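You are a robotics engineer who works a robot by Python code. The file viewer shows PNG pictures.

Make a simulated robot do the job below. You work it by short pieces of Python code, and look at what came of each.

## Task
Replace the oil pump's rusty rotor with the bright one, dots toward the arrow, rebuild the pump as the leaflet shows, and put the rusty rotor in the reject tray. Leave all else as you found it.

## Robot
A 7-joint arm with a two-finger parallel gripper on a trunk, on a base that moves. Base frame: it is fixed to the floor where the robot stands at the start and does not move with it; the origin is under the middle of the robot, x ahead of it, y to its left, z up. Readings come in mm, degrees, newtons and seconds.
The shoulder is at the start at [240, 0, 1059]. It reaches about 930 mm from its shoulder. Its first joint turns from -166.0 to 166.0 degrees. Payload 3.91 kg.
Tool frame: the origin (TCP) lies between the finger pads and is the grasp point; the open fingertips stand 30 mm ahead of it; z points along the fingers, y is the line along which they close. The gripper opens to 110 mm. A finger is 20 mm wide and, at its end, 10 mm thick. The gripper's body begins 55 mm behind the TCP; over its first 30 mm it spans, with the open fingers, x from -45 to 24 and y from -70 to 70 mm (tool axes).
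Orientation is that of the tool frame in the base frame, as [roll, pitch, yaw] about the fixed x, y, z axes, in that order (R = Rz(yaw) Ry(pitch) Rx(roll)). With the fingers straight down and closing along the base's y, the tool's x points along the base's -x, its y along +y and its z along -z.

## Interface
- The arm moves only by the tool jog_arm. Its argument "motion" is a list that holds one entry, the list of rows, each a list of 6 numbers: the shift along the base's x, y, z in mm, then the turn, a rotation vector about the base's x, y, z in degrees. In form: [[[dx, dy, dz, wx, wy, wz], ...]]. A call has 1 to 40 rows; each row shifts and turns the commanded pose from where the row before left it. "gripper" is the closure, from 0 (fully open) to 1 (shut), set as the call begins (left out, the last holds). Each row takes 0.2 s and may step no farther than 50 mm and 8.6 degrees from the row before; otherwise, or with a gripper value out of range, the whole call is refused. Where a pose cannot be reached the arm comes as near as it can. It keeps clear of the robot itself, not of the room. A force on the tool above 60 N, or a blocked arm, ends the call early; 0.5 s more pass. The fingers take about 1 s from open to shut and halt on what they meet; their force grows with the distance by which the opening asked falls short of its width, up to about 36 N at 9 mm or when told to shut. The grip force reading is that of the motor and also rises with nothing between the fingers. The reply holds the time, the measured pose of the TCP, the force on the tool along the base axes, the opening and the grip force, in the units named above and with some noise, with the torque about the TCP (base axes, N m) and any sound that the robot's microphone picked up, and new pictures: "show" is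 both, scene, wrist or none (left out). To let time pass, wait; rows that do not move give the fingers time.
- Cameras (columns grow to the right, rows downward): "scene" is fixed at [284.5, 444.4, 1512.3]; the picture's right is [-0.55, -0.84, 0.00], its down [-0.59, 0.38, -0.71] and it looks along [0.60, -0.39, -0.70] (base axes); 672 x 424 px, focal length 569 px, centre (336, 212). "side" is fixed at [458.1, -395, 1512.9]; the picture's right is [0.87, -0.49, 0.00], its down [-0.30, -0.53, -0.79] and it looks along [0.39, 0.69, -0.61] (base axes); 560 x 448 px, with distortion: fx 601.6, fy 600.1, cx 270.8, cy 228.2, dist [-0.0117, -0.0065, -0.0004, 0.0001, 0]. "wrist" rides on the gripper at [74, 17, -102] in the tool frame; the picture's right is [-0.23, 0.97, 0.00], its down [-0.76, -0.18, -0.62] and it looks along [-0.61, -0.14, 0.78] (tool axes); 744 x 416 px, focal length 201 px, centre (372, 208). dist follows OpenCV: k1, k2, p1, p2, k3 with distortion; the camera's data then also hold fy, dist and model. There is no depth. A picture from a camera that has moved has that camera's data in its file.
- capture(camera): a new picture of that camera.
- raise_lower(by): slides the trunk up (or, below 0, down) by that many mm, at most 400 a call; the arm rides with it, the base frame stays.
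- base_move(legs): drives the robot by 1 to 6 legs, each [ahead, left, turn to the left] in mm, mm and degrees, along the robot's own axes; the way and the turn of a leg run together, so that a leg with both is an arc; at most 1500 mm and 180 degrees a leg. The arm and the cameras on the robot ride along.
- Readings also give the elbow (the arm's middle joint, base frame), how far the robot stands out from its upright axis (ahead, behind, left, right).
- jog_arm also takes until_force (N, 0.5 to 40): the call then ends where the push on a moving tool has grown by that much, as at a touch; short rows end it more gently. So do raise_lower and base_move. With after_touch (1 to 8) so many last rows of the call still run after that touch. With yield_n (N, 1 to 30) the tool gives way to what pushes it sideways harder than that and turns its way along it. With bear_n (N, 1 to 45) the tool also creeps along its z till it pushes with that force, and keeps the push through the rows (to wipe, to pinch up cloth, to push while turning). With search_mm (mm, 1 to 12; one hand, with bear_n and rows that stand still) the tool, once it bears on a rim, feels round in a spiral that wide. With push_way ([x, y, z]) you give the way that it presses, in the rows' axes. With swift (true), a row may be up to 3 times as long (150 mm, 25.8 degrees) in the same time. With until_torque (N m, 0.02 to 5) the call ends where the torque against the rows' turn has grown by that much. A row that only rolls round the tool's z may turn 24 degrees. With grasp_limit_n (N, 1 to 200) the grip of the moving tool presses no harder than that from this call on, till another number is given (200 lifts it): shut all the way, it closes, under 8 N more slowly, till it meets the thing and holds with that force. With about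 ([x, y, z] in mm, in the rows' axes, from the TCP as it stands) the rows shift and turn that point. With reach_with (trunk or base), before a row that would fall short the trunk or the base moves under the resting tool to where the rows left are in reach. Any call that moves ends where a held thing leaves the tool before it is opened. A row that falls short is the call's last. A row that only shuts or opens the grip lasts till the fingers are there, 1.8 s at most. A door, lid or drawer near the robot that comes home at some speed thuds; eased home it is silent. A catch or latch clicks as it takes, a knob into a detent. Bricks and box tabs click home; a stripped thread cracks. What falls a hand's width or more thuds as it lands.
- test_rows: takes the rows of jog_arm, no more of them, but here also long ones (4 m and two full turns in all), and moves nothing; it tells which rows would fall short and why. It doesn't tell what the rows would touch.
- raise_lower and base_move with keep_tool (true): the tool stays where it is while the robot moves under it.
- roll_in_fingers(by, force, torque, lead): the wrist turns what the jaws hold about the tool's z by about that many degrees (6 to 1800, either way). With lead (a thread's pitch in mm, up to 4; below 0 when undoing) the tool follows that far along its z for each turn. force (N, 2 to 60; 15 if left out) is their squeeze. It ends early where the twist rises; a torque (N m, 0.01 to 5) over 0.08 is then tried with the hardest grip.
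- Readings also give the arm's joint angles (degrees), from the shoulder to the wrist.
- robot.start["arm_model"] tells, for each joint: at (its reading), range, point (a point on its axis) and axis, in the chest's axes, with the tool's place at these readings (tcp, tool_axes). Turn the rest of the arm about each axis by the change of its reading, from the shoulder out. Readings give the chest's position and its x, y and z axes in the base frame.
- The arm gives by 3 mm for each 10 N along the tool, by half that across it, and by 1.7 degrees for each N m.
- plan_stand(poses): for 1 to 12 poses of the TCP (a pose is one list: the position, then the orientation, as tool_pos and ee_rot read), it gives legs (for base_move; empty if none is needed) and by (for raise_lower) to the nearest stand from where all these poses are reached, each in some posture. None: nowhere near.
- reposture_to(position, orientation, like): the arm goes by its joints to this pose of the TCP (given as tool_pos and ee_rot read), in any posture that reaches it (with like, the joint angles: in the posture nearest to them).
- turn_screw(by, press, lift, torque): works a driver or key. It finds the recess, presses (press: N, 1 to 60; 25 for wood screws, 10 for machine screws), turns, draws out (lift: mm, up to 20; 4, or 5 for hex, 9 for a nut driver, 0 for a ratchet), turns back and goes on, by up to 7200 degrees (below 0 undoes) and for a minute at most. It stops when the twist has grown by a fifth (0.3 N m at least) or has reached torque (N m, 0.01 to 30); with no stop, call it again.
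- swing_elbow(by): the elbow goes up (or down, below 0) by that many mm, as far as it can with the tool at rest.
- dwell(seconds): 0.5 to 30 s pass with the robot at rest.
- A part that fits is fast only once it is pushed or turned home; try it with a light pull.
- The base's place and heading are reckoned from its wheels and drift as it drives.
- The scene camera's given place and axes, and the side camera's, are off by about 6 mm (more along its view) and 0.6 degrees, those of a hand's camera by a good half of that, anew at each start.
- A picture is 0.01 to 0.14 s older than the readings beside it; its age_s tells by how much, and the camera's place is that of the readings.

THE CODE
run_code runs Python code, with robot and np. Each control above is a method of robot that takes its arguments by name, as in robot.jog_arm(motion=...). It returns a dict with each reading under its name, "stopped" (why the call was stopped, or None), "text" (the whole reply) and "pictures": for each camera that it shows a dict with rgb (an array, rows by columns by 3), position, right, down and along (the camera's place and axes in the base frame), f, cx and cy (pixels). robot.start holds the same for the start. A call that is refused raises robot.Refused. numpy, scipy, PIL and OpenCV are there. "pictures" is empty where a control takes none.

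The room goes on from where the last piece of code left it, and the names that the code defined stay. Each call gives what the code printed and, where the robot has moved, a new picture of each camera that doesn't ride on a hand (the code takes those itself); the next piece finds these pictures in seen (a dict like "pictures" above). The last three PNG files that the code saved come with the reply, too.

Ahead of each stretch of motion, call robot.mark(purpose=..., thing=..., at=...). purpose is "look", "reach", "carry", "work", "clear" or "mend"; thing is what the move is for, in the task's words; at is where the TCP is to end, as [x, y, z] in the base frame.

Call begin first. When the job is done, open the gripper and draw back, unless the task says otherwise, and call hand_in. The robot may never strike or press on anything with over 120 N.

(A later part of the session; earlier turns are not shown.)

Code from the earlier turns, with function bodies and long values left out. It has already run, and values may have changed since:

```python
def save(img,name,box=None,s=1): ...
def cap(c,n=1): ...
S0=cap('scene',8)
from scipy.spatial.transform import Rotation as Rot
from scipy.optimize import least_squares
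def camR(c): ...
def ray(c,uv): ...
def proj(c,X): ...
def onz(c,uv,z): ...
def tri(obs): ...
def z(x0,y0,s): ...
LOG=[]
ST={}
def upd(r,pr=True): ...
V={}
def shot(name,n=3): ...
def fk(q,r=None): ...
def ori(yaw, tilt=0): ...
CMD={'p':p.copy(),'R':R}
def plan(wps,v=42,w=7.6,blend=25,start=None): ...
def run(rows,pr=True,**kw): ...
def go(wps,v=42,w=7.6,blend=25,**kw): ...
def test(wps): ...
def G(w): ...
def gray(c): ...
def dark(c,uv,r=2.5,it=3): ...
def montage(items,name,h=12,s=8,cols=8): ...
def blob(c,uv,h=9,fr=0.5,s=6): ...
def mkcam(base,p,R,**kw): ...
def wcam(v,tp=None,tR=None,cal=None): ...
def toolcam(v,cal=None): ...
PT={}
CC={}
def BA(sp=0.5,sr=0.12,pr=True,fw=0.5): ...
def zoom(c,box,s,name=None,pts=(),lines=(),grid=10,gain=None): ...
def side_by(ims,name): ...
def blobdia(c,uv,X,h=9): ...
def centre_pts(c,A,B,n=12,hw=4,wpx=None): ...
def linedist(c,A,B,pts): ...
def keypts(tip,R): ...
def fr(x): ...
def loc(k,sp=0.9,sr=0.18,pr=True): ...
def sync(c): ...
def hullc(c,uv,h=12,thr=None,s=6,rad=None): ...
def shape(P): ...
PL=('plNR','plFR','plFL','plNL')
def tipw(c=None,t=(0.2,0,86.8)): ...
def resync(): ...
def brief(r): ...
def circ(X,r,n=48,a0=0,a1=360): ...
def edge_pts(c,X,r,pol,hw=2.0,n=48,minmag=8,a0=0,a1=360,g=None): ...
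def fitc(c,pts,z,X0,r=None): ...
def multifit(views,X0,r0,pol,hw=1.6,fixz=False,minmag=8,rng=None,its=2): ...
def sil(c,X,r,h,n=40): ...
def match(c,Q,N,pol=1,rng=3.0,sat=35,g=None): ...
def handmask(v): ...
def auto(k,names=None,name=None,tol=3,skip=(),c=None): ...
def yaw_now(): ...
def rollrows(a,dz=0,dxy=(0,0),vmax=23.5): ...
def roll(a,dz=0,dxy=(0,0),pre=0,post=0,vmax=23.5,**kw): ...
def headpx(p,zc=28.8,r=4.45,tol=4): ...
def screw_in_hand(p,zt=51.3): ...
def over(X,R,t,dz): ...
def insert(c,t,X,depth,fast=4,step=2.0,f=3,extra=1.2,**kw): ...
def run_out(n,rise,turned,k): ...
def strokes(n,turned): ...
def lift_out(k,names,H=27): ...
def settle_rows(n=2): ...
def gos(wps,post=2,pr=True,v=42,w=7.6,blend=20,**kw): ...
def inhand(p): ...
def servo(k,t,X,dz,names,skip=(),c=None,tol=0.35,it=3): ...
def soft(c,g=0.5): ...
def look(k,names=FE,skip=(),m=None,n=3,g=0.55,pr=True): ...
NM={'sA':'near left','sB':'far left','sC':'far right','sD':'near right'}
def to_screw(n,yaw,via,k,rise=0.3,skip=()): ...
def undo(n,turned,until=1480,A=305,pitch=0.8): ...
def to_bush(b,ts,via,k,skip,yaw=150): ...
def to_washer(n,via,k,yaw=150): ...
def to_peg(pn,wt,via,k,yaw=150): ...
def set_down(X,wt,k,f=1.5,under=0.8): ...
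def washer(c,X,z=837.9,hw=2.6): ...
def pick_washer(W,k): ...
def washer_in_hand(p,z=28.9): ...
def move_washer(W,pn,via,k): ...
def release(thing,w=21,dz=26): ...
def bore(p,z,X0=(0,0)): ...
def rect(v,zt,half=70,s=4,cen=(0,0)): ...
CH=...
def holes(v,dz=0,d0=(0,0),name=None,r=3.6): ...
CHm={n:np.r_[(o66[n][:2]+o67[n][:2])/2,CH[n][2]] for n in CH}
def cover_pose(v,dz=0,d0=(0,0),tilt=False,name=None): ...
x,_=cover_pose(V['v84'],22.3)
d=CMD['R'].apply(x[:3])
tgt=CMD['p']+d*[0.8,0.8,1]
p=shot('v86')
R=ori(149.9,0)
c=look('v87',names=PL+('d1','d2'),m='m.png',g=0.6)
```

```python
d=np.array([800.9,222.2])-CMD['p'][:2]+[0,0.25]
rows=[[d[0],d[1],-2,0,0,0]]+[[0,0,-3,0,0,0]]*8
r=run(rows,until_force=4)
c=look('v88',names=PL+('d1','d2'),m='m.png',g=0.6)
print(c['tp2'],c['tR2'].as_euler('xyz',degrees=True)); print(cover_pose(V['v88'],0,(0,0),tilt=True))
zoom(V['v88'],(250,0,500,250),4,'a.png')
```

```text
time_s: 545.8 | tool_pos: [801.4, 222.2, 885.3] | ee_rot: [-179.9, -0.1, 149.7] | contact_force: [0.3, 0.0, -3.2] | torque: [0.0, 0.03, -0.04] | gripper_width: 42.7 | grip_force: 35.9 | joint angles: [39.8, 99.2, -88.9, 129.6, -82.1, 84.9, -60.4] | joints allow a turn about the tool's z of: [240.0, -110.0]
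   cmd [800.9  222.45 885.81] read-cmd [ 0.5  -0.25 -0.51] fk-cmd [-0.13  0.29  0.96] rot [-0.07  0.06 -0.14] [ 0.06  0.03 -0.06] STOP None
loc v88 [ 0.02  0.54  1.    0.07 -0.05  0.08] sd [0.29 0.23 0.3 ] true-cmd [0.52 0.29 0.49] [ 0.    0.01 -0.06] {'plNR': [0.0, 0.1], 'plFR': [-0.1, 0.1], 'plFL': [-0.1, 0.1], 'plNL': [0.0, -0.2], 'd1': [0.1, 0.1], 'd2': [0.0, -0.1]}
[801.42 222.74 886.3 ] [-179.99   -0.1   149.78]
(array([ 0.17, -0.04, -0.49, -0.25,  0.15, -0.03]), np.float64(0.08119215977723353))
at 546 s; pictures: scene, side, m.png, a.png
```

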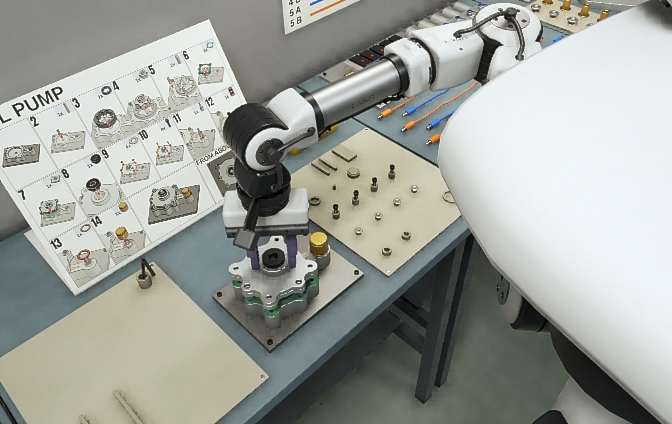

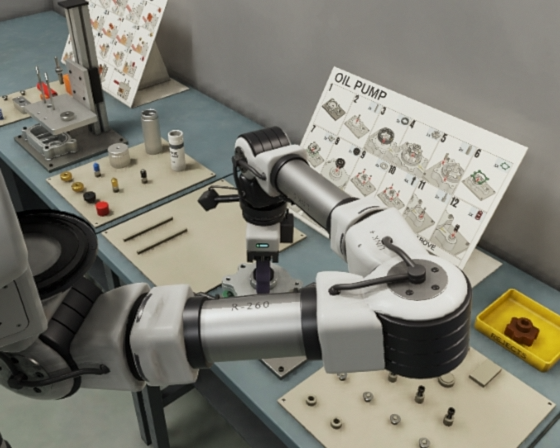

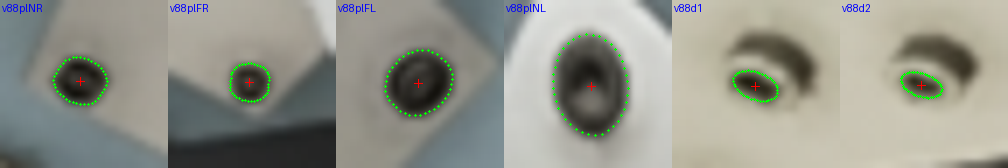

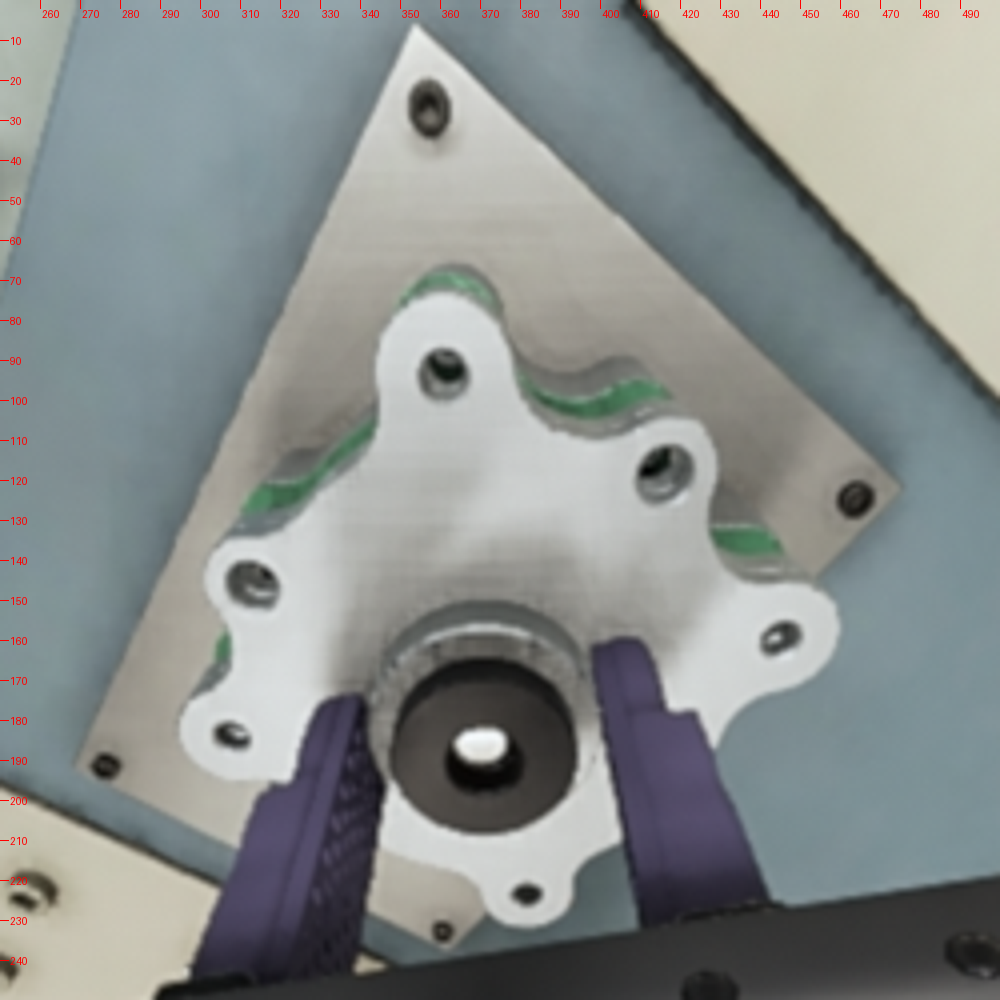

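```python
rows=[[-0.25,-0.35,-1.5,0,0,0]]+[[0,0,-1.7,0,0,0]]*12
r=run(rows,until_force=9)
c=look('v89',names=PL+('d1','d2'),g=0.6)
print(c['tp2'],c['tR2'].as_euler('xyz',degrees=True)); print(cover_pose(V['v89'],0,(0,0),tilt=True))
side_by([zoom(V['v89'],(260,0,500,250),3),zoom(V['v66'],(260,0,500,250),3)],'a.png')
```

```text
time_s: 548.9 | tool_pos: [801.0, 222.6, 870.5] | ee_rot: [179.8, -0.1, 149.6] | contact_force: [-0.4, -0.7, -2.5] | torque: [0.04, -0.08, -0.07] | gripper_width: 42.5 | grip_force: 35.6 | joint angles: [39.6, 97.6, -90.8, 129.9, -84.6, 84.5, -59.9] | joints allow a turn about the tool's z of: [230.0, -110.0] | stopped in row 13: the force on the tool changed by as much as was asked; the commanded pose now lies on the row's line, as far along as the tool got
   cmd [800.96 222.27 864.21] read-cmd [0.04 0.33 6.29] fk-cmd [-0.84  0.16  6.73] rot [ 0.19 -0.1  -0.21] [-0.01 -0.01 -0.06] STOP stopped in row 13: the force on the tool changed by as much as was asked; the commanded pose now lies on the row's line, as far along as the tool got
loc v89 [ 0.04 -0.19  0.16 -0.09  0.01  0.01] sd [0.27 0.21 0.28] true-cmd [0.08 0.13 6.45] [ 0.09 -0.09 -0.2 ] {'plNR': [0.1, 0.0], 'plFL': [-0.0, -0.0], 'plNL': [0.0, -0.0], 'd1': [-0.1, 0.0]}
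[801.04 222.41 870.66] [179.89  -0.06 149.6 ]
(array([-0.01, -0.2 , -0.05, -0.44, -0.08, -0.35]), np.float64(0.27067175863771925))
at 549 s; pictures: scene, side, a.png
```

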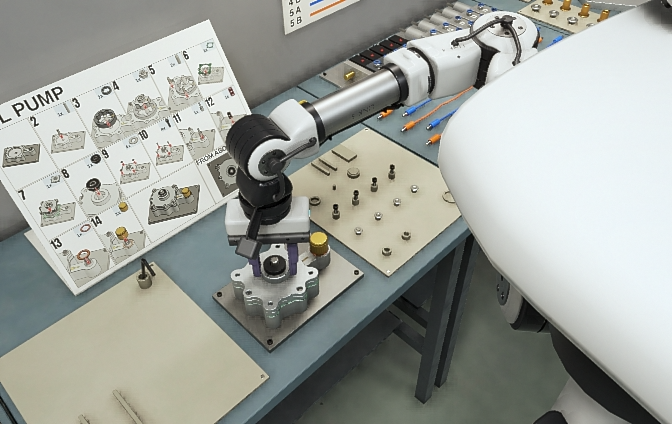

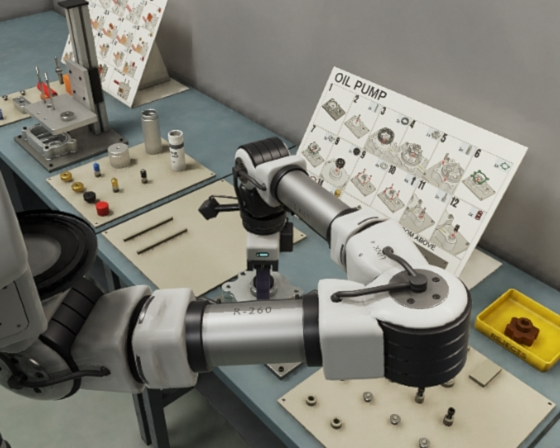

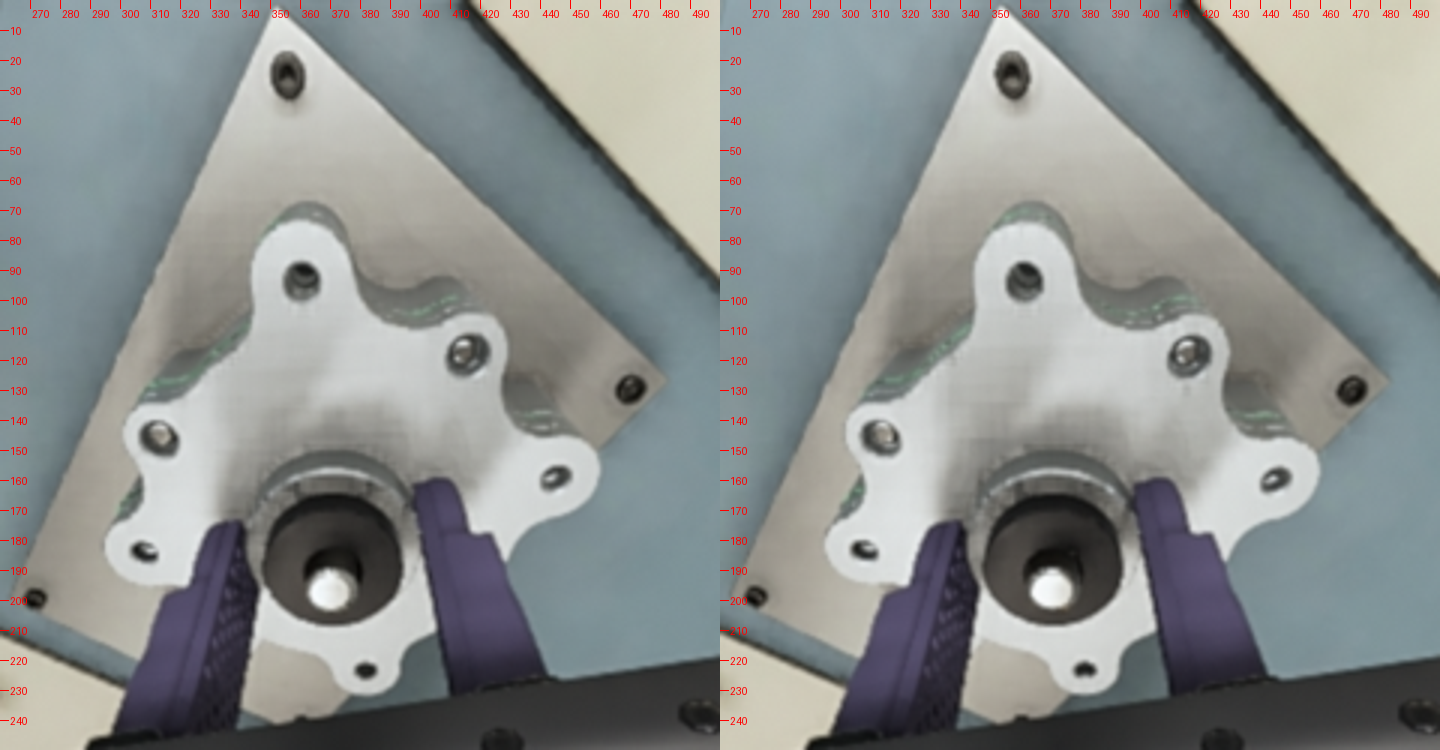

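```python
for i,l in enumerate(LOG):
    if 'gripper_width' in l and abs(l['gripper_width']-42.7)<1.0:
        print(i,l['time_s'],l['tool_pos'],l['contact_force'],l.get('mean force'),l['stopped'], [ (k,v) for k,v in l.items() if 'sound' in k or 'hear' in k])
print(set(k for l in LOG for k in l))
print([ (l['time_s'],l[k]) for l in LOG for k in l if 'sound' in k or 'hear' in k])
```

```text
159 497.1 [801.8, 222.0, 870.1] [-1.2, 0.3, 0.3] [-0.04, 0.16, -0.05] None []
160 499.9 [800.9, 223.8, 925.0] [-0.1, 0.7, -3.5] None None []
161 502.5 [858.7, 502.6, 846.0] [0.3, -0.3, -2.4] None None []
162 504.5 [859.1, 502.5, 836.0] [0.7, 0.6, -2.1] None stopped in row 8: the force on the tool changed by as much as was asked; the commanded pose now lies on the row's line, as far along as the tool got []
163 505.0 [858.6, 502.8, 836.0] [0.9, -0.5, -1.0] None None []
183 540.6 [859.0, 502.2, 835.3] [0.5, -0.3, 0.9] [0.09, 0.19, 0.12] None []
184 543.5 [801.7, 221.4, 912.0] [-0.7, 0.3, -2.2] None None []
185 545.8 [801.4, 222.2, 885.3] [0.3, 0.0, -3.2] None None []
186 548.9 [801.0, 222.6, 870.5] [-0.4, -0.7, -2.5] None stopped in row 13: the force on the tool changed by as much as was asked; the commanded pose now lies on the row's line, as far along as the tool got []
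{'gripper_width', 'elbow', 'robot x, y, heading', 'stopped in row 4', 'grip_force', 'chest axes', 'ee_rot', 'turned', 'stopped in row 8', 'time_s', 'stopped in row 11', 'stopped in row 10', 'torque', 'contact_force', 'stands out', 'chest position', 'stopped in row 6', 'strokes', 'fingers rolled', 'joint angles', 'text', 'stopped in row 13', 'stopped', 'tool_pos', 'trunk travel left (down, up)', "joints allow a turn about the tool's z of", 'mean force'}
[]
at 549 s; pictures: none, as the robot has not moved
```

```python
CMD['p']=CC['v89']['tp2'].copy()
robot.mark(purpose='clear',thing='pump cover',at=[801,222,900])
run([[0]*6],gripper=G(54),pr=False)
p=shot('v90'); auto('v90',names=PL+('d1','d2')); c=loc('v90'); x,e=cover_pose(p,0,(0,0),tilt=True); print(x,e, c['tp2']+c['tR2'].apply(np.array([0,0,34.15])+x[:3]))
go([([801,222,899],ori(150,0))],v=30,pr=False) if False else None
```

```text
loc v90 [ 0.46  0.22  1.1  -0.03 -0.01 -0.02] sd [0.27 0.21 0.28] true-cmd [-1.29  1.11 -0.15] [ 0.1  -0.06  0.3 ] {'plNR': [-0.1, 0.0], 'plFL': [-0.0, 0.1], 'plNL': [0.0, -0.1], 'd1': [0.1, 0.1]}
[-1.38 -0.21 -0.45 -0.12  0.63 -0.37] 0.284502200683536 [800.86 222.76 836.8 ]
at 550 s; pictures: scene, side
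```

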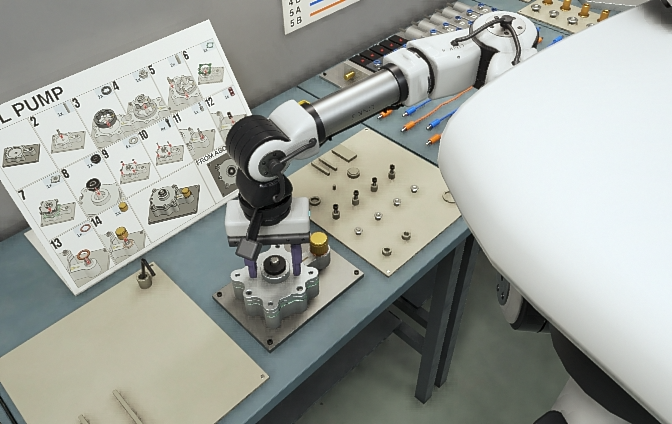

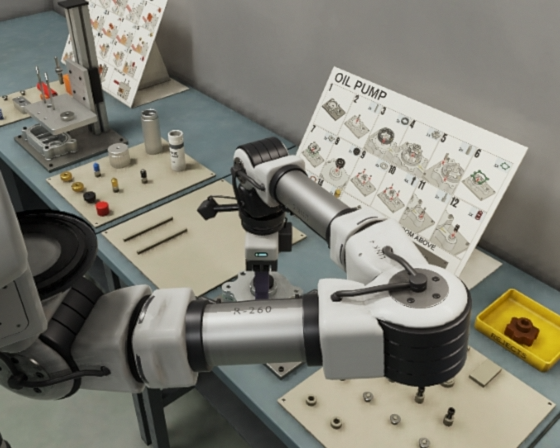

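```python
def sealz(c,r=None):
    out=[]
    X=PT['seal'].copy()
    E=edge_pts(c,X,r or 16.0,1,hw=2.0,n=72,minmag=10)
    x,e=fitc(c,E,857.2,X)
    return x.round(2),round(e,2),len(E)
for k in CC:
    if k.startswith('v') and k[1:].rstrip('ab').isdigit() and 'tp2' in CC[k]:
        t=CC[k]['tp2']
        if np.hypot(*(t[:2]-PT['seal'][:2]))<3 and (int(k[1:].rstrip('ab'))<=66 or int(k[1:].rstrip('ab'))>=89):
            print(k,t.round(1),V[k]['w'],sealz(CC[k]))
s=cap('scene',3); S=dict(CC['S']); S['rgb']=s['rgb']
print(list(CC['S'].keys()))
S0c=dict(CC['S']); S0c['rgb']=S0['rgb']
uv=proj(S,PT['seal'])[0]; box=(int(uv[0])-55,int(uv[1])-30,int(uv[0])+55,int(uv[1])+70)
side_by([zoom(S0c,box,6),zoom(S,box,6)],'a.png')
```

```text
v62 [801.4 220.8 892.4] 44.4 (array([800.9 , 221.9 ,  16.83]), np.float64(0.11), 49)
v63 [800.5 222.1 882.6] 31.8 (array([800.84, 221.9 ,  16.85]), np.float64(0.08), 34)
v65 [800.9 222.1 871.1] 54.2 (array([801.39, 221.86,  16.85]), np.float64(0.07), 48)
v66 [800.8 222.1 870.8] 42.7 (array([801.1 , 221.88,  16.9 ]), np.float64(0.07), 49)
v89 [801.  222.4 870.7] 42.5 (array([801.21, 222.22,  16.94]), np.float64(0.09), 48)
v90 [799.8 223.5 870.5] 53.5 (array([801.37, 222.22,  16.82]), np.float64(0.07), 47)
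['position', 'right', 'down', 'along', 'f', 'cx', 'cy', 'age_s', 'rgb', 'ims']
at 550 s; pictures: a.png
```

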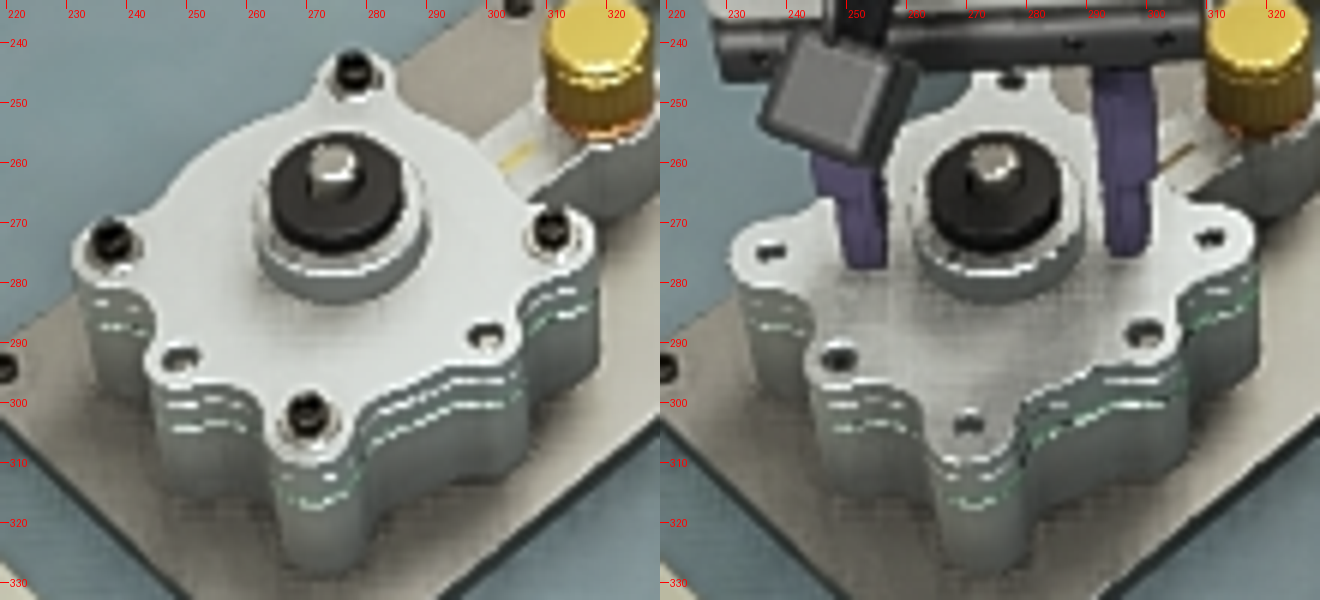

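```python
def seal_in_cover(k):
    v=V[k]; c0=CC[k]
    t=c0['tR2'].inv().apply(np.array([800.84,222.14,836.7])-c0['tp2'])-[0,0,34.15]
    o=holes(v,t[2],t[:2]); c=toolcam(v)
    uv={n:proj(c,np.r_[o[n][:2],CH[n][2]+t[2]])[0] for n in o if n[0]=='s'}
    def f(x):
        R=Rot.from_rotvec([0,0,x[3]],degrees=True)
        return np.concatenate([proj(c,R.apply(CHm[n])+x[:3])[0]-uv[n] for n in uv])
    s=least_squares(f,[*t,0],loss='soft_l1',f_scale=.2); x=s.x
    X=np.array([x[0],x[1],13.63+x[2]])
    E=edge_pts(c,X,16.8,1,hw=2.0,n=72,minmag=10); M=handmask(v); E=E[~M[E[:,1].astype(int),E[:,0].astype(int)]]
    y,e=fitc(c,E,X[2],X)
    # shaft top
    return (y-[x[0],x[1],0]).round(2),round(e,2),np.abs(s.fun).mean().round(2)
for k in ('v62','v63','v65','v66','v67','v87','v88','v89','v90'): print(k,seal_in_cover(k))
side_by([zoom(V[k],(330,135,410,215),6,gain=.6) for k in ('v62','v65','v90')],'a.png')
```

```text
v62 (array([-0.07, -0.04, 16.91]), np.float64(0.15), np.float64(0.04))
v63 (array([-0.21, -0.01, 16.93]), np.float64(0.09), np.float64(0.02))
v65 (array([-0.3 , -0.03, 16.93]), np.float64(0.13), np.float64(0.04))
v66 (array([-0.3 , -0.09, 16.96]), np.float64(0.09), np.float64(0.03))
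Traceback (most recent call last):
  File "code117", line 15, in <module>
    for k in ('v62','v63','v65','v66','v67','v87','v88','v89','v90'): print(k,seal_in_cover(k))
                                                                              ~~~~~~~~~~~~~^^^
  File "code117", line 4, in seal_in_cover
    o=holes(v,t[2],t[:2]); c=toolcam(v)
  File "code106", line 13, in holes
    x,e=fitc(c,E,X[2],np.r_[x[:2],X[2]])
        ~~~~^^^^^^^^^^^^^^^^^^^^^^^^^^^^
  File "code47", line 17, in fitc
    s=least_squares(f,[X0[0],X0[1],r or np.linalg.norm(W-X0[:2],axis=1).mean()],loss='soft_l1',f_scale=.15)
                                                       ~^~~~~~~
ValueError: operands could not be broadcast together with shapes (0,) (2,)
at 550 s; pictures: none, as the robot has not moved
```

```python
for k in ('v89','v90'): print(k,seal_in_cover(k))
side_by([zoom(V[k],(330,135,410,215),6,gain=.6) for k in ('v62','v65','v90')],'a.png')
```

```text
v89 (array([-0.24,  0.  , 16.98]), np.float64(0.1), np.float64(0.07))
v90 (array([-0.35,  0.03, 16.91]), np.float64(0.09), np.float64(0.05))
at 550 s; pictures: a.png
```

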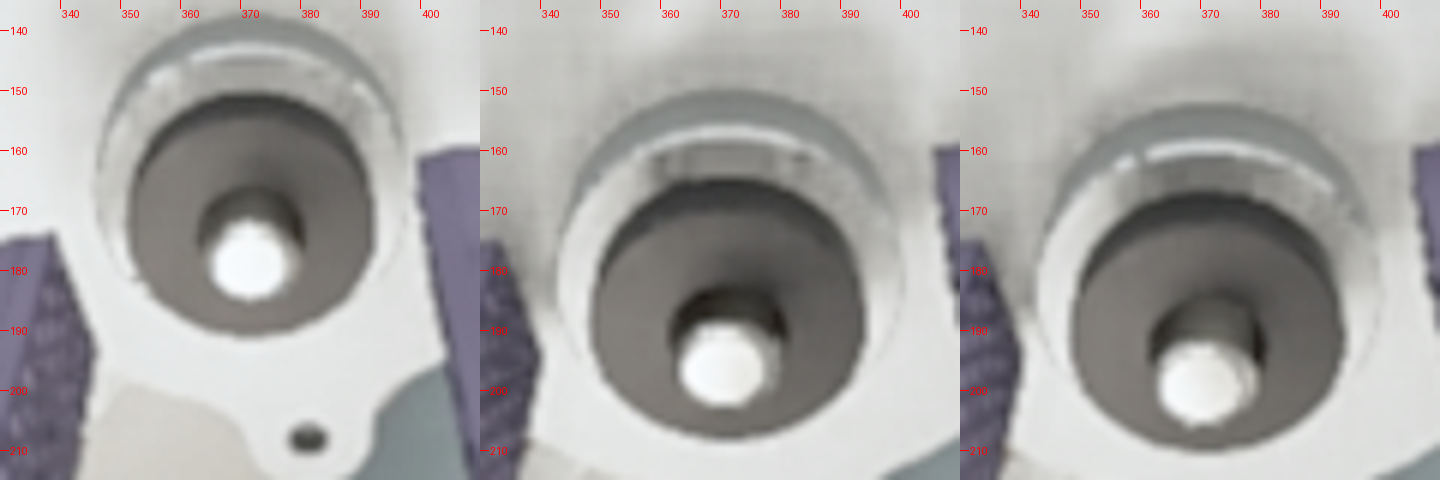

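```python
soft(CC['v90'],0.7)
R150=ori(150,0)
robot.mark(purpose='reach',thing='washer far-right',at=[*PT['p1'][:2],823.5])
r=go([([800.8,222.2,903],R150),([822,130,903],R150),([*PT['p1'][:2],868],R150),([*PT['p1'][:2],829.5],R150)],blend=12,v=42,pr=False); brief(r)
c=look('v91',names=PL+('d1','d2'),g=.6)
W,s,Q=washer(c,PT['p1'],z=795.3); print(W-PT['p1'],s,c['tp2']-W)
zoom(c,(330,130,415,215),10,'a.png',gain=.8,pts=Q)
```

```text
551.7 [837.9, 42.0, 828.6] [179.9, -0.2, 150.0] F [-0.1, 0.4, 0.3] T [0.01, -0.02, -0.04] w 53.5 None []
loc v91 [ 0.32  0.97  0.63  0.05  0.06 -0.02] sd [0.15 0.15 0.2 ] true-cmd [ 1.05 -1.28 -0.27] [ 0.23  0.19 -0.02] {'plNR': [0.1, -0.1], 'plFR': [-0.0, 0.0], 'd1': [-0.1, 0.3], 'd2': [0.1, -0.1]}
[-0.26  0.51  1.2 ] 1.4198957663325138 [ 1.3  -1.78 33.93]
at 552 s; pictures: scene, side, a.png
```

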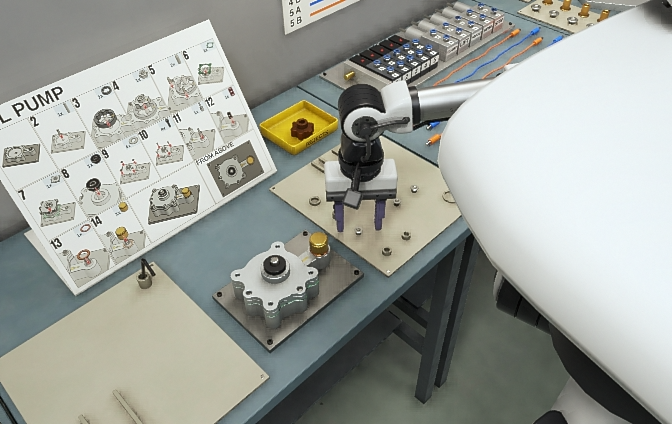

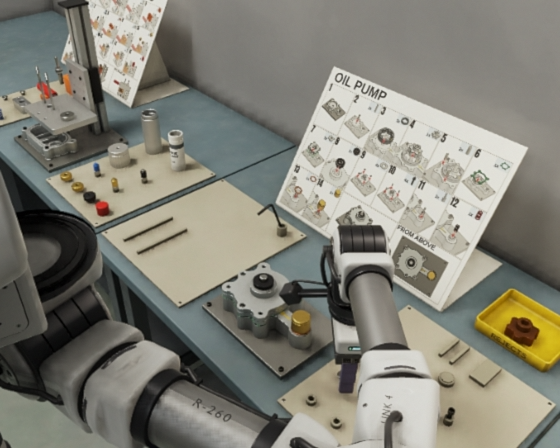

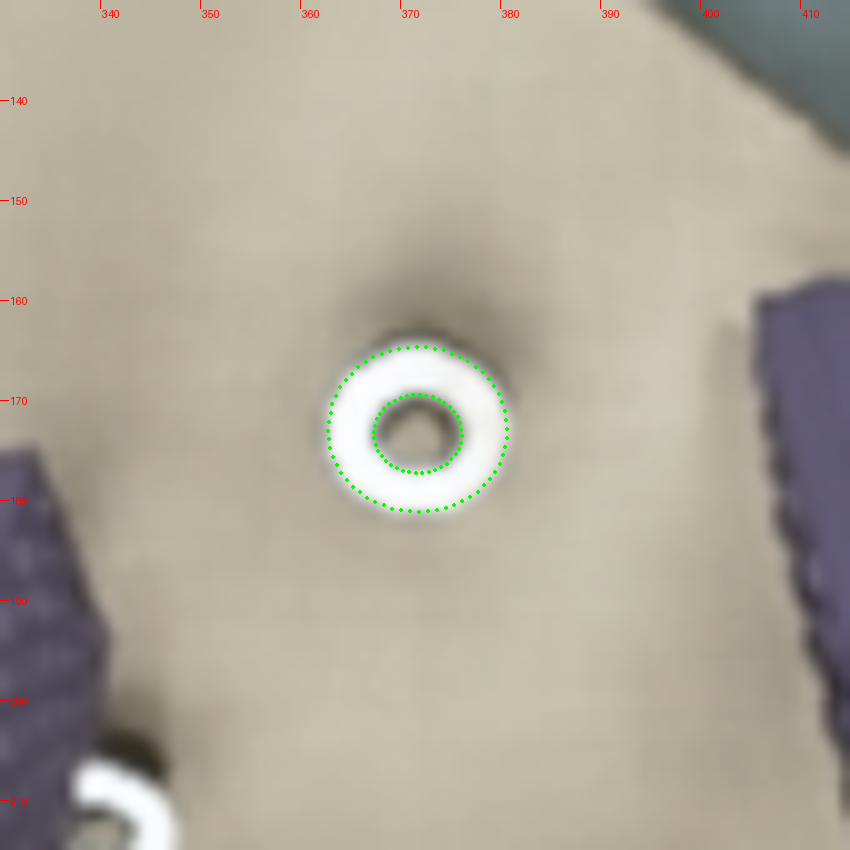

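```python
def down_to_washer(W,k,z=823.3,w=19):
    d=np.r_[W[:2],z]-CMD['p']
    run([[*(d*.4),0,0,0],[*(d*.4),0,0,0],[*(d*.2),0,0,0]],pr=False,gripper=G(w))
    c=look(k,names=PL+('d1','d2'),g=.7,pr=False); W2,s,Q=washer(c,W,z=795.3)
    print('tcp-washer',c['tp2']-W2,s,'tcp',c['tp2'],'read',ST['p'],ST['w'])
    return c,W2,zoom(c,(345,150,400,205),10,gain=.8,pts=Q)
c,W2,im=down_to_washer(W,'v91a'); im.save('a.png')
```

```text
tcp-washer [ 0.39 -0.17 28.53] 1.5207447211885914 tcp [837.3   44.59 823.83] read [836.9  44.7 823. ] 18.4
at 553 s; pictures: scene, side, a.png
```

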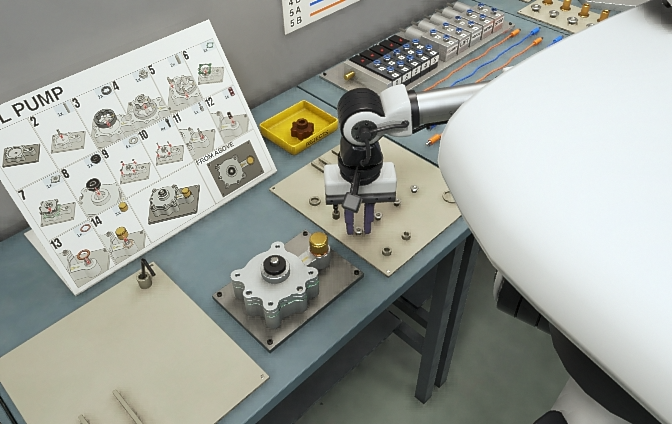

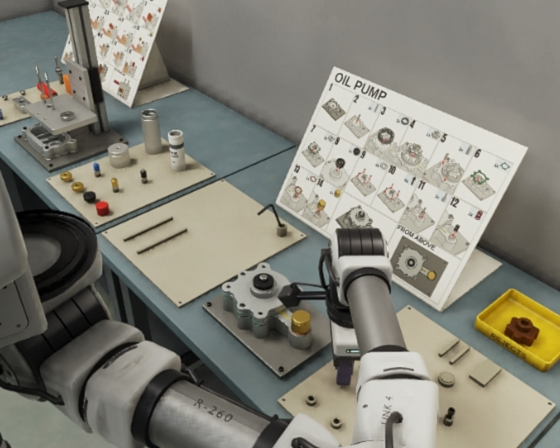

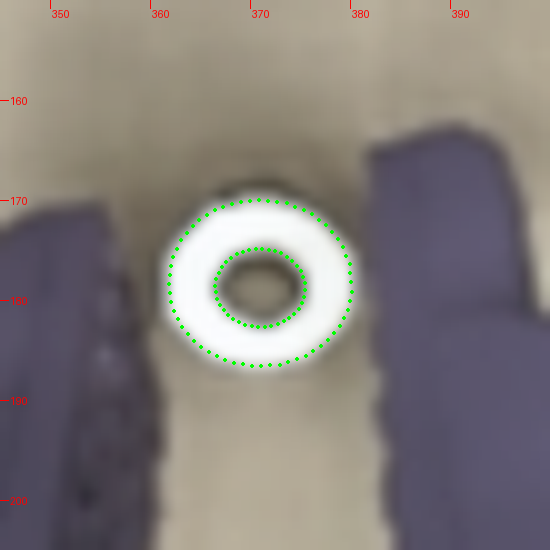

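```python
def grip_washer(k,W):
    r=run([[0,0,0,0,0,0]],gripper=1.0,grasp_limit_n=9,pr=False); brief(r); print(r['grip_force'])
    p=shot(k); auto(k,names=PL+('d1','d2')); c=loc(k,pr=False); soft(c,.5)
    if not 12.6<r['gripper_width']<14.6: return None,zoom(p,(345,150,400,205),10,gain=.8)
    zt=np.clip(c['tp2'][2]-795.3,26,29.3)
    wt,s,Q=washer_in_hand(p,zt); wt[2]=zt+1.2; print('in hand',wt,s,c['tp2'])
    return wt,zoom(p,(345,150,400,205),10,gain=.8,pts=Q)
def to_hole(n,wt,via,k,h=5):
    X=np.r_[PT[n][:2],836.7]
    robot.mark(purpose='carry',thing='washer '+NM[n],at=[*PT[n][:2],866.8])
    go(via+[(over(X,R150,wt,26),R150),(over(X,R150,wt,h),R150)],blend=14,pr=False,v=40)
    c=look(k,names=PL+('d1','d2'),g=.65); 
    w2,s,Q=washer_in_hand(V[k],wt[2]-1.2); print('over hole',tipw(c,wt)-X,ST['w'],'in hand',w2,s)
    return c,zoom(c,(335,140,410,205),8,gain=.8,lines=[proj(c,circ(X,3.5))],pts=Q)
wt,a=grip_washer('v91b',W2)
if wt is not None:
    c,b=to_hole('sC',wt,[([*PT['p1'][:2],860],R150),([841,100,893],R150)],'v92')
    side_by([a,b],'a.png')
else: a.save('a.png')
```

```text
553.7 [837.0, 44.8, 822.9] [179.9, -0.2, 150.0] F [-0.17, 0.28, -0.39] T [0.03, -0.02, 0.01] w 13.2 None []
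10.9
in hand [ 0.26  0.06 29.55] 1.510412411148456 [837.34  44.66 823.65]
loc v92 [ 0.62 -0.27 -0.79  0.04 -0.06 -0.02] sd [0.3  0.3  0.31] true-cmd [ 0.7   1.42 -0.04] [-0.25 -0.36 -0.02] {'plNR': [0.1, 0.1], 'plFL': [-0.0, -0.0], 'd1': [0.1, 0.0], 'd2': [-0.1, -0.1]}
over hole [0.89 1.3  4.96] 13.2 in hand [ 0.03  0.05 29.8 ] 1.1456369616650828
at 556 s; pictures: scene, side, a.png
```

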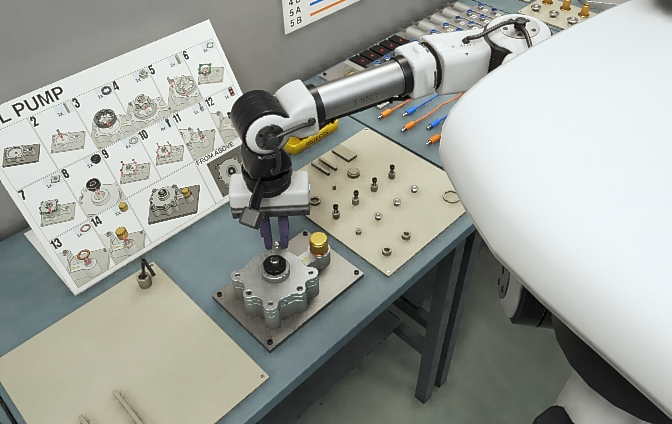

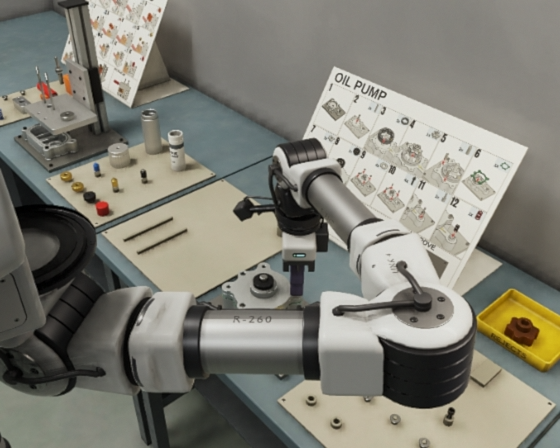

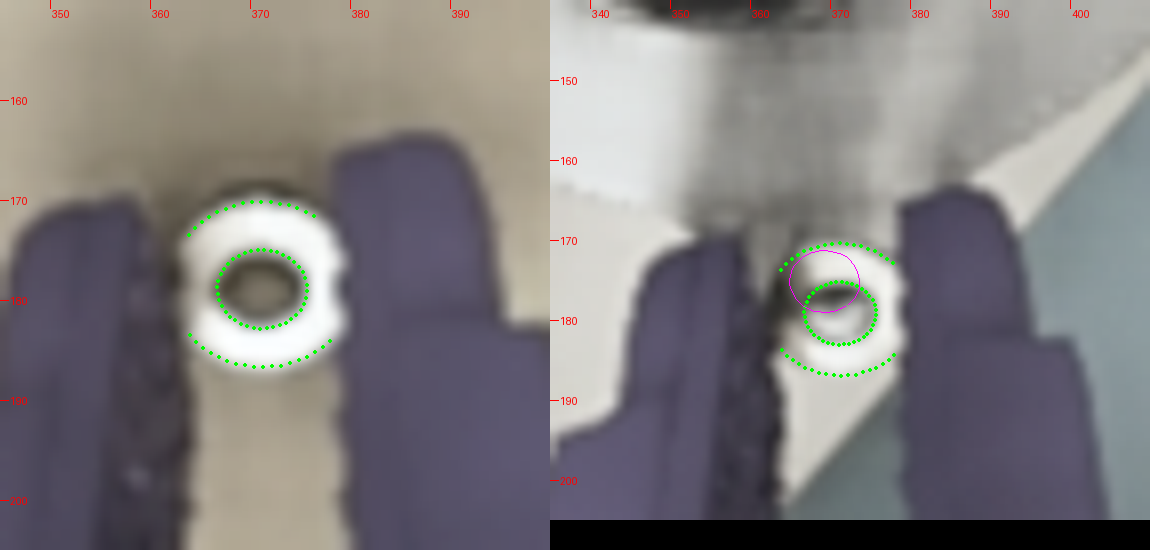

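```python
def lay_washer(n,wt,k,z=867.2):
    X=np.r_[PT[n][:2],836.7]; d=X-tipw(None,wt); dz=z-CMD['p'][2]
    r=run([[d[0]*.7,d[1]*.7,dz*.45,0,0,0],[d[0]*.3,d[1]*.3,dz*.35,0,0,0],[0,0,dz*.2,0,0,0]],pr=False); brief(r)
    c=look(k,names=PL+('d1','d2'),g=.7,pr=False); e=tipw(c,wt)-X; print('at',e,c['tp2'])
    return c,e,zoom(c,(345,150,400,205),10,gain=.8,lines=[proj(c,circ(X,3.5))])
wt[:2]=[0.15,0.05]
c,e,a=lay_washer('sC',wt,'v92a'); a.save('a.png')
```

```text
556.4 [844.8, 193.0, 865.8] [179.9, 0.4, 149.9] F [0.1, -0.3, 0.5] T [0.0, -0.01, 0.03] w 13.2 None []
at [-1.12 -0.57  0.9 ] [844.14 193.09 867.15]
at 556 s; pictures: scene, side, a.png
```

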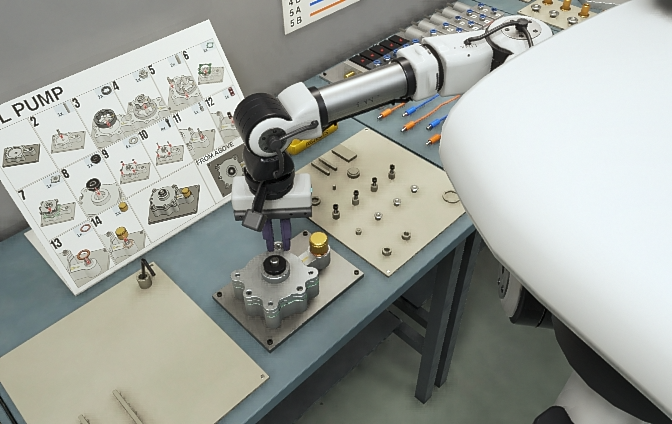

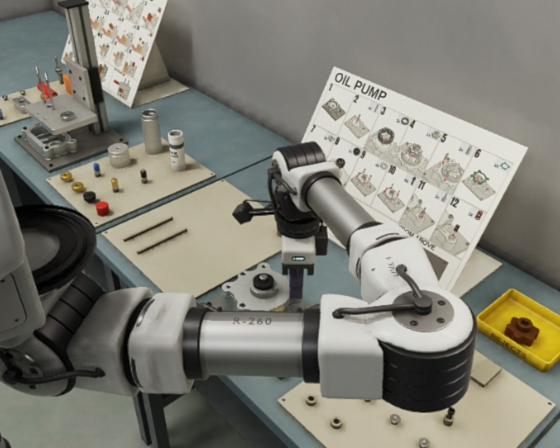

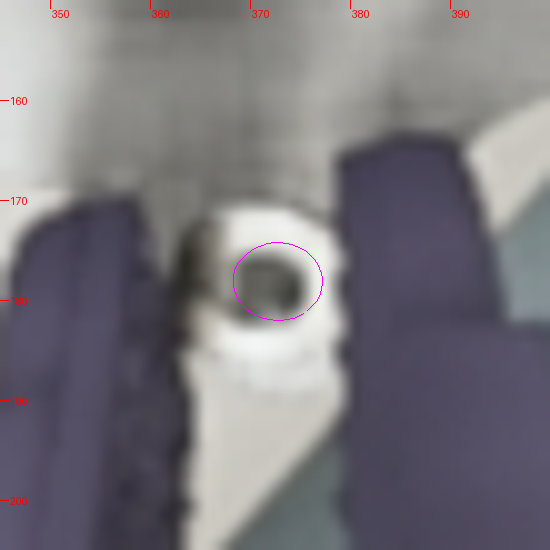

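```python
r=run([[0.85,0.45,-0.2,0,0,0]],pr=False); brief(r)
c=look('v92b',names=PL+('d1','d2'),g=.7,pr=False); X=np.r_[PT['sC'][:2],836.7]; e=tipw(c,wt)-X; print(e)
if np.hypot(*e[:2])<1.0:
    a=release('washer far-right',w=21)
    auto('rel',names=PL+('d1','d2')); c=loc('rel',pr=False); soft(c,.5); W,s,Q=washer(c,PT['sC']); print('washer lies',W-PT['sC'],s)
    zoom(c,(345,150,400,205),10,'a.png',gain=.8,pts=Q,lines=[proj(c,circ(X,3.5))])
```

```text
556.8 [844.7, 193.0, 866.6] [-180.0, 0.4, 150.0] F [-0.6, -0.1, 0.5] T [-0.01, -0.01, 0.02] w 13.2 None []
[-0.63  0.44  1.04]
washer lies [-0.72  0.08 -2.57] 1.2892574059613
at 558 s; pictures: scene, side, a.png
```

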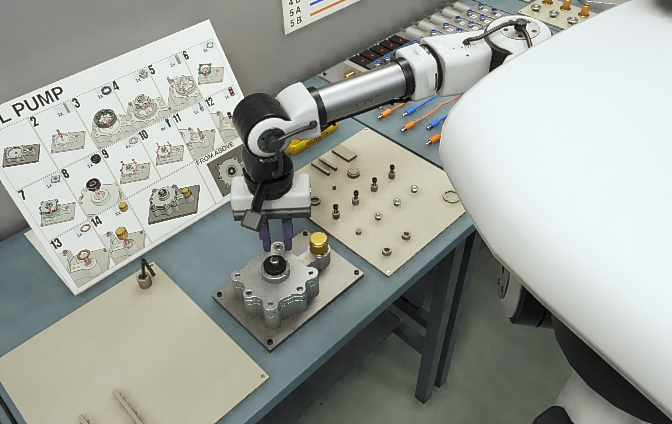

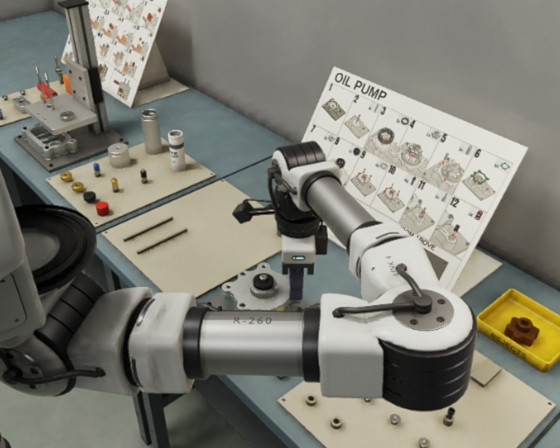

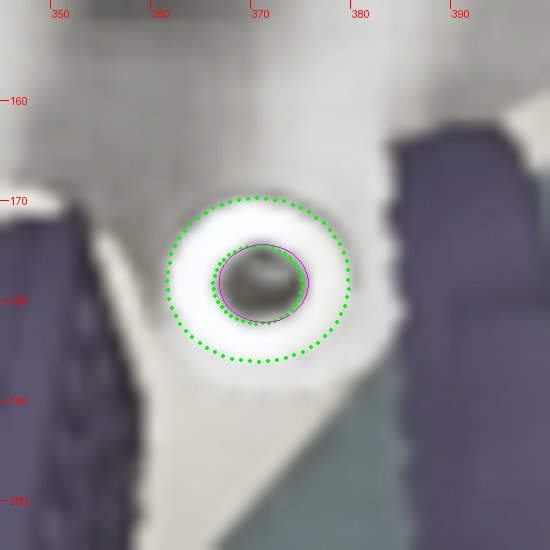

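```python
WPOS={'sC':W.copy()}
def to_pegw(pn,n,via,k):
    robot.mark(purpose='reach',thing='washer '+NM[n],at=[*PT[pn][:2],823.5])
    go(via+[([*PT[pn][:2],860],R150),([*PT[pn][:2],829.5],R150)],blend=16,v=42,pr=False)
    c=look(k,names=PL+('d1','d2'),g=.6,pr=False)
    W,s,Q=washer(c,PT[pn],z=795.3); print('washer-peg',W-PT[pn],s,'tcp-washer',c['tp2']-W)
    return c,W,zoom(c,(345,150,400,205),10,gain=.8,pts=Q)
c,W,a=to_pegw('p2','sB',[([*PT['sC'][:2],890],R150),([846,90,886],R150)],'v93')
c,W2,b=down_to_washer(W,'v93a',w=21)
side_by([a,b],'a.png')
```

```text
washer-peg [-0.15 -0.3   1.2 ] 1.4739329326580646 tcp-washer [-0.51 -1.35 34.48]
tcp-washer [ 0.48  0.22 28.79] 1.4962441030213207 tcp [847.88  -4.79 824.09] read [848.7  -5.  824.8] 21.5
at 560 s; pictures: scene, side, a.png
```

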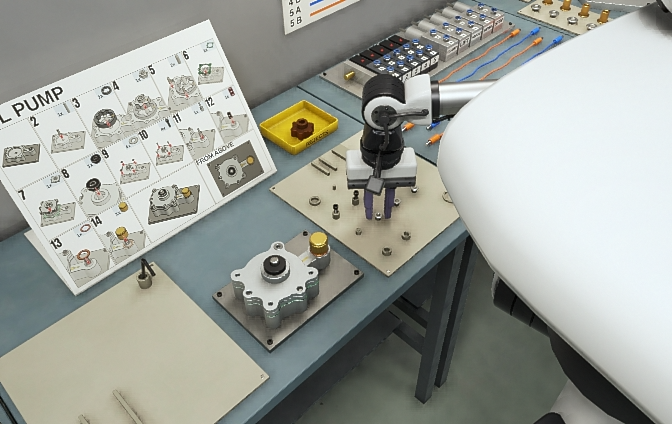

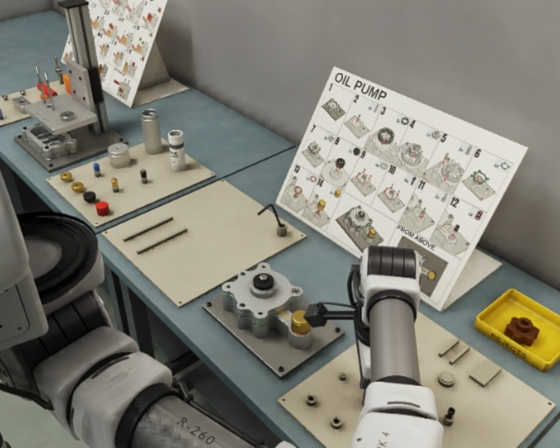

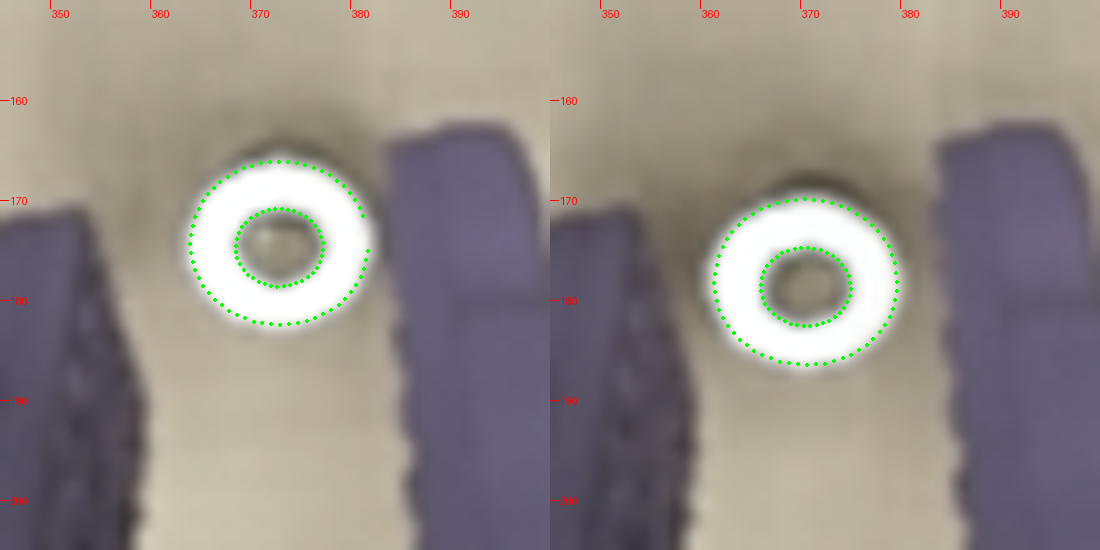

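```python
def grip_washer(k,W,dz=0):
    r=run([[0,0,dz,0,0,0]]+([[0]*6] if dz else []),gripper=1.0,grasp_limit_n=9,pr=False); brief(r); print(r['grip_force'])
    if r['gripper_width']>14.6: r=run([[0]*6]*2,pr=False); brief(r)
    p=shot(k); auto(k,names=PL+('d1','d2')); c=loc(k,pr=False); soft(c,.5)
    if not 12.6<r['gripper_width']<14.6: return None,zoom(p,(345,150,400,205),10,gain=.8)
    zt=np.clip(c['tp2'][2]-795.3,26,29.3)
    wt,s,Q=washer_in_hand(p,zt); wt[2]=zt+1.2; print('in hand',wt,s,c['tp2'])
    return wt,zoom(p,(345,150,400,205),10,gain=.8,pts=Q)
wt,a=grip_washer('v93b',W2,dz=-0.7)
if wt is not None:
    c,b=to_hole('sB',wt,[([*PT['p2'][:2],862],R150),([848,100,893],R150),([846,220,895],R150)],'v94',h=4)
    side_by([a,b],'a.png')
else: a.save('a.png')
```

```text
561.8 [848.5, -3.3, 822.7] [180.0, 0.0, 150.1] F [-0.3, -0.2, 0.0] T [0.03, -0.02, 0.04] w 13.5 None []
10.3
in hand [ 0.3   0.07 28.69] 1.5040426990389555 [847.95  -4.22 822.79]
loc v94 [-0.89  0.7   1.18  0.03  0.06 -0.04] sd [0.3  0.18 0.37] true-cmd [ 0.03  0.67 -1.11] [-0.09  0.25 -0.04] {'plNR': [-0.1, -0.0], 'plFL': [0.0, 0.1], 'plNL': [-0.0, -0.1], 'd1': [0.0, 0.0], 'd2': [0.1, 0.0]}
over hole [-0.09  0.62  2.89] 13.5 in hand [ 0.11  0.11 29.8 ] 1.2629493946463641
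at 564 s; pictures: scene, side, a.png
```

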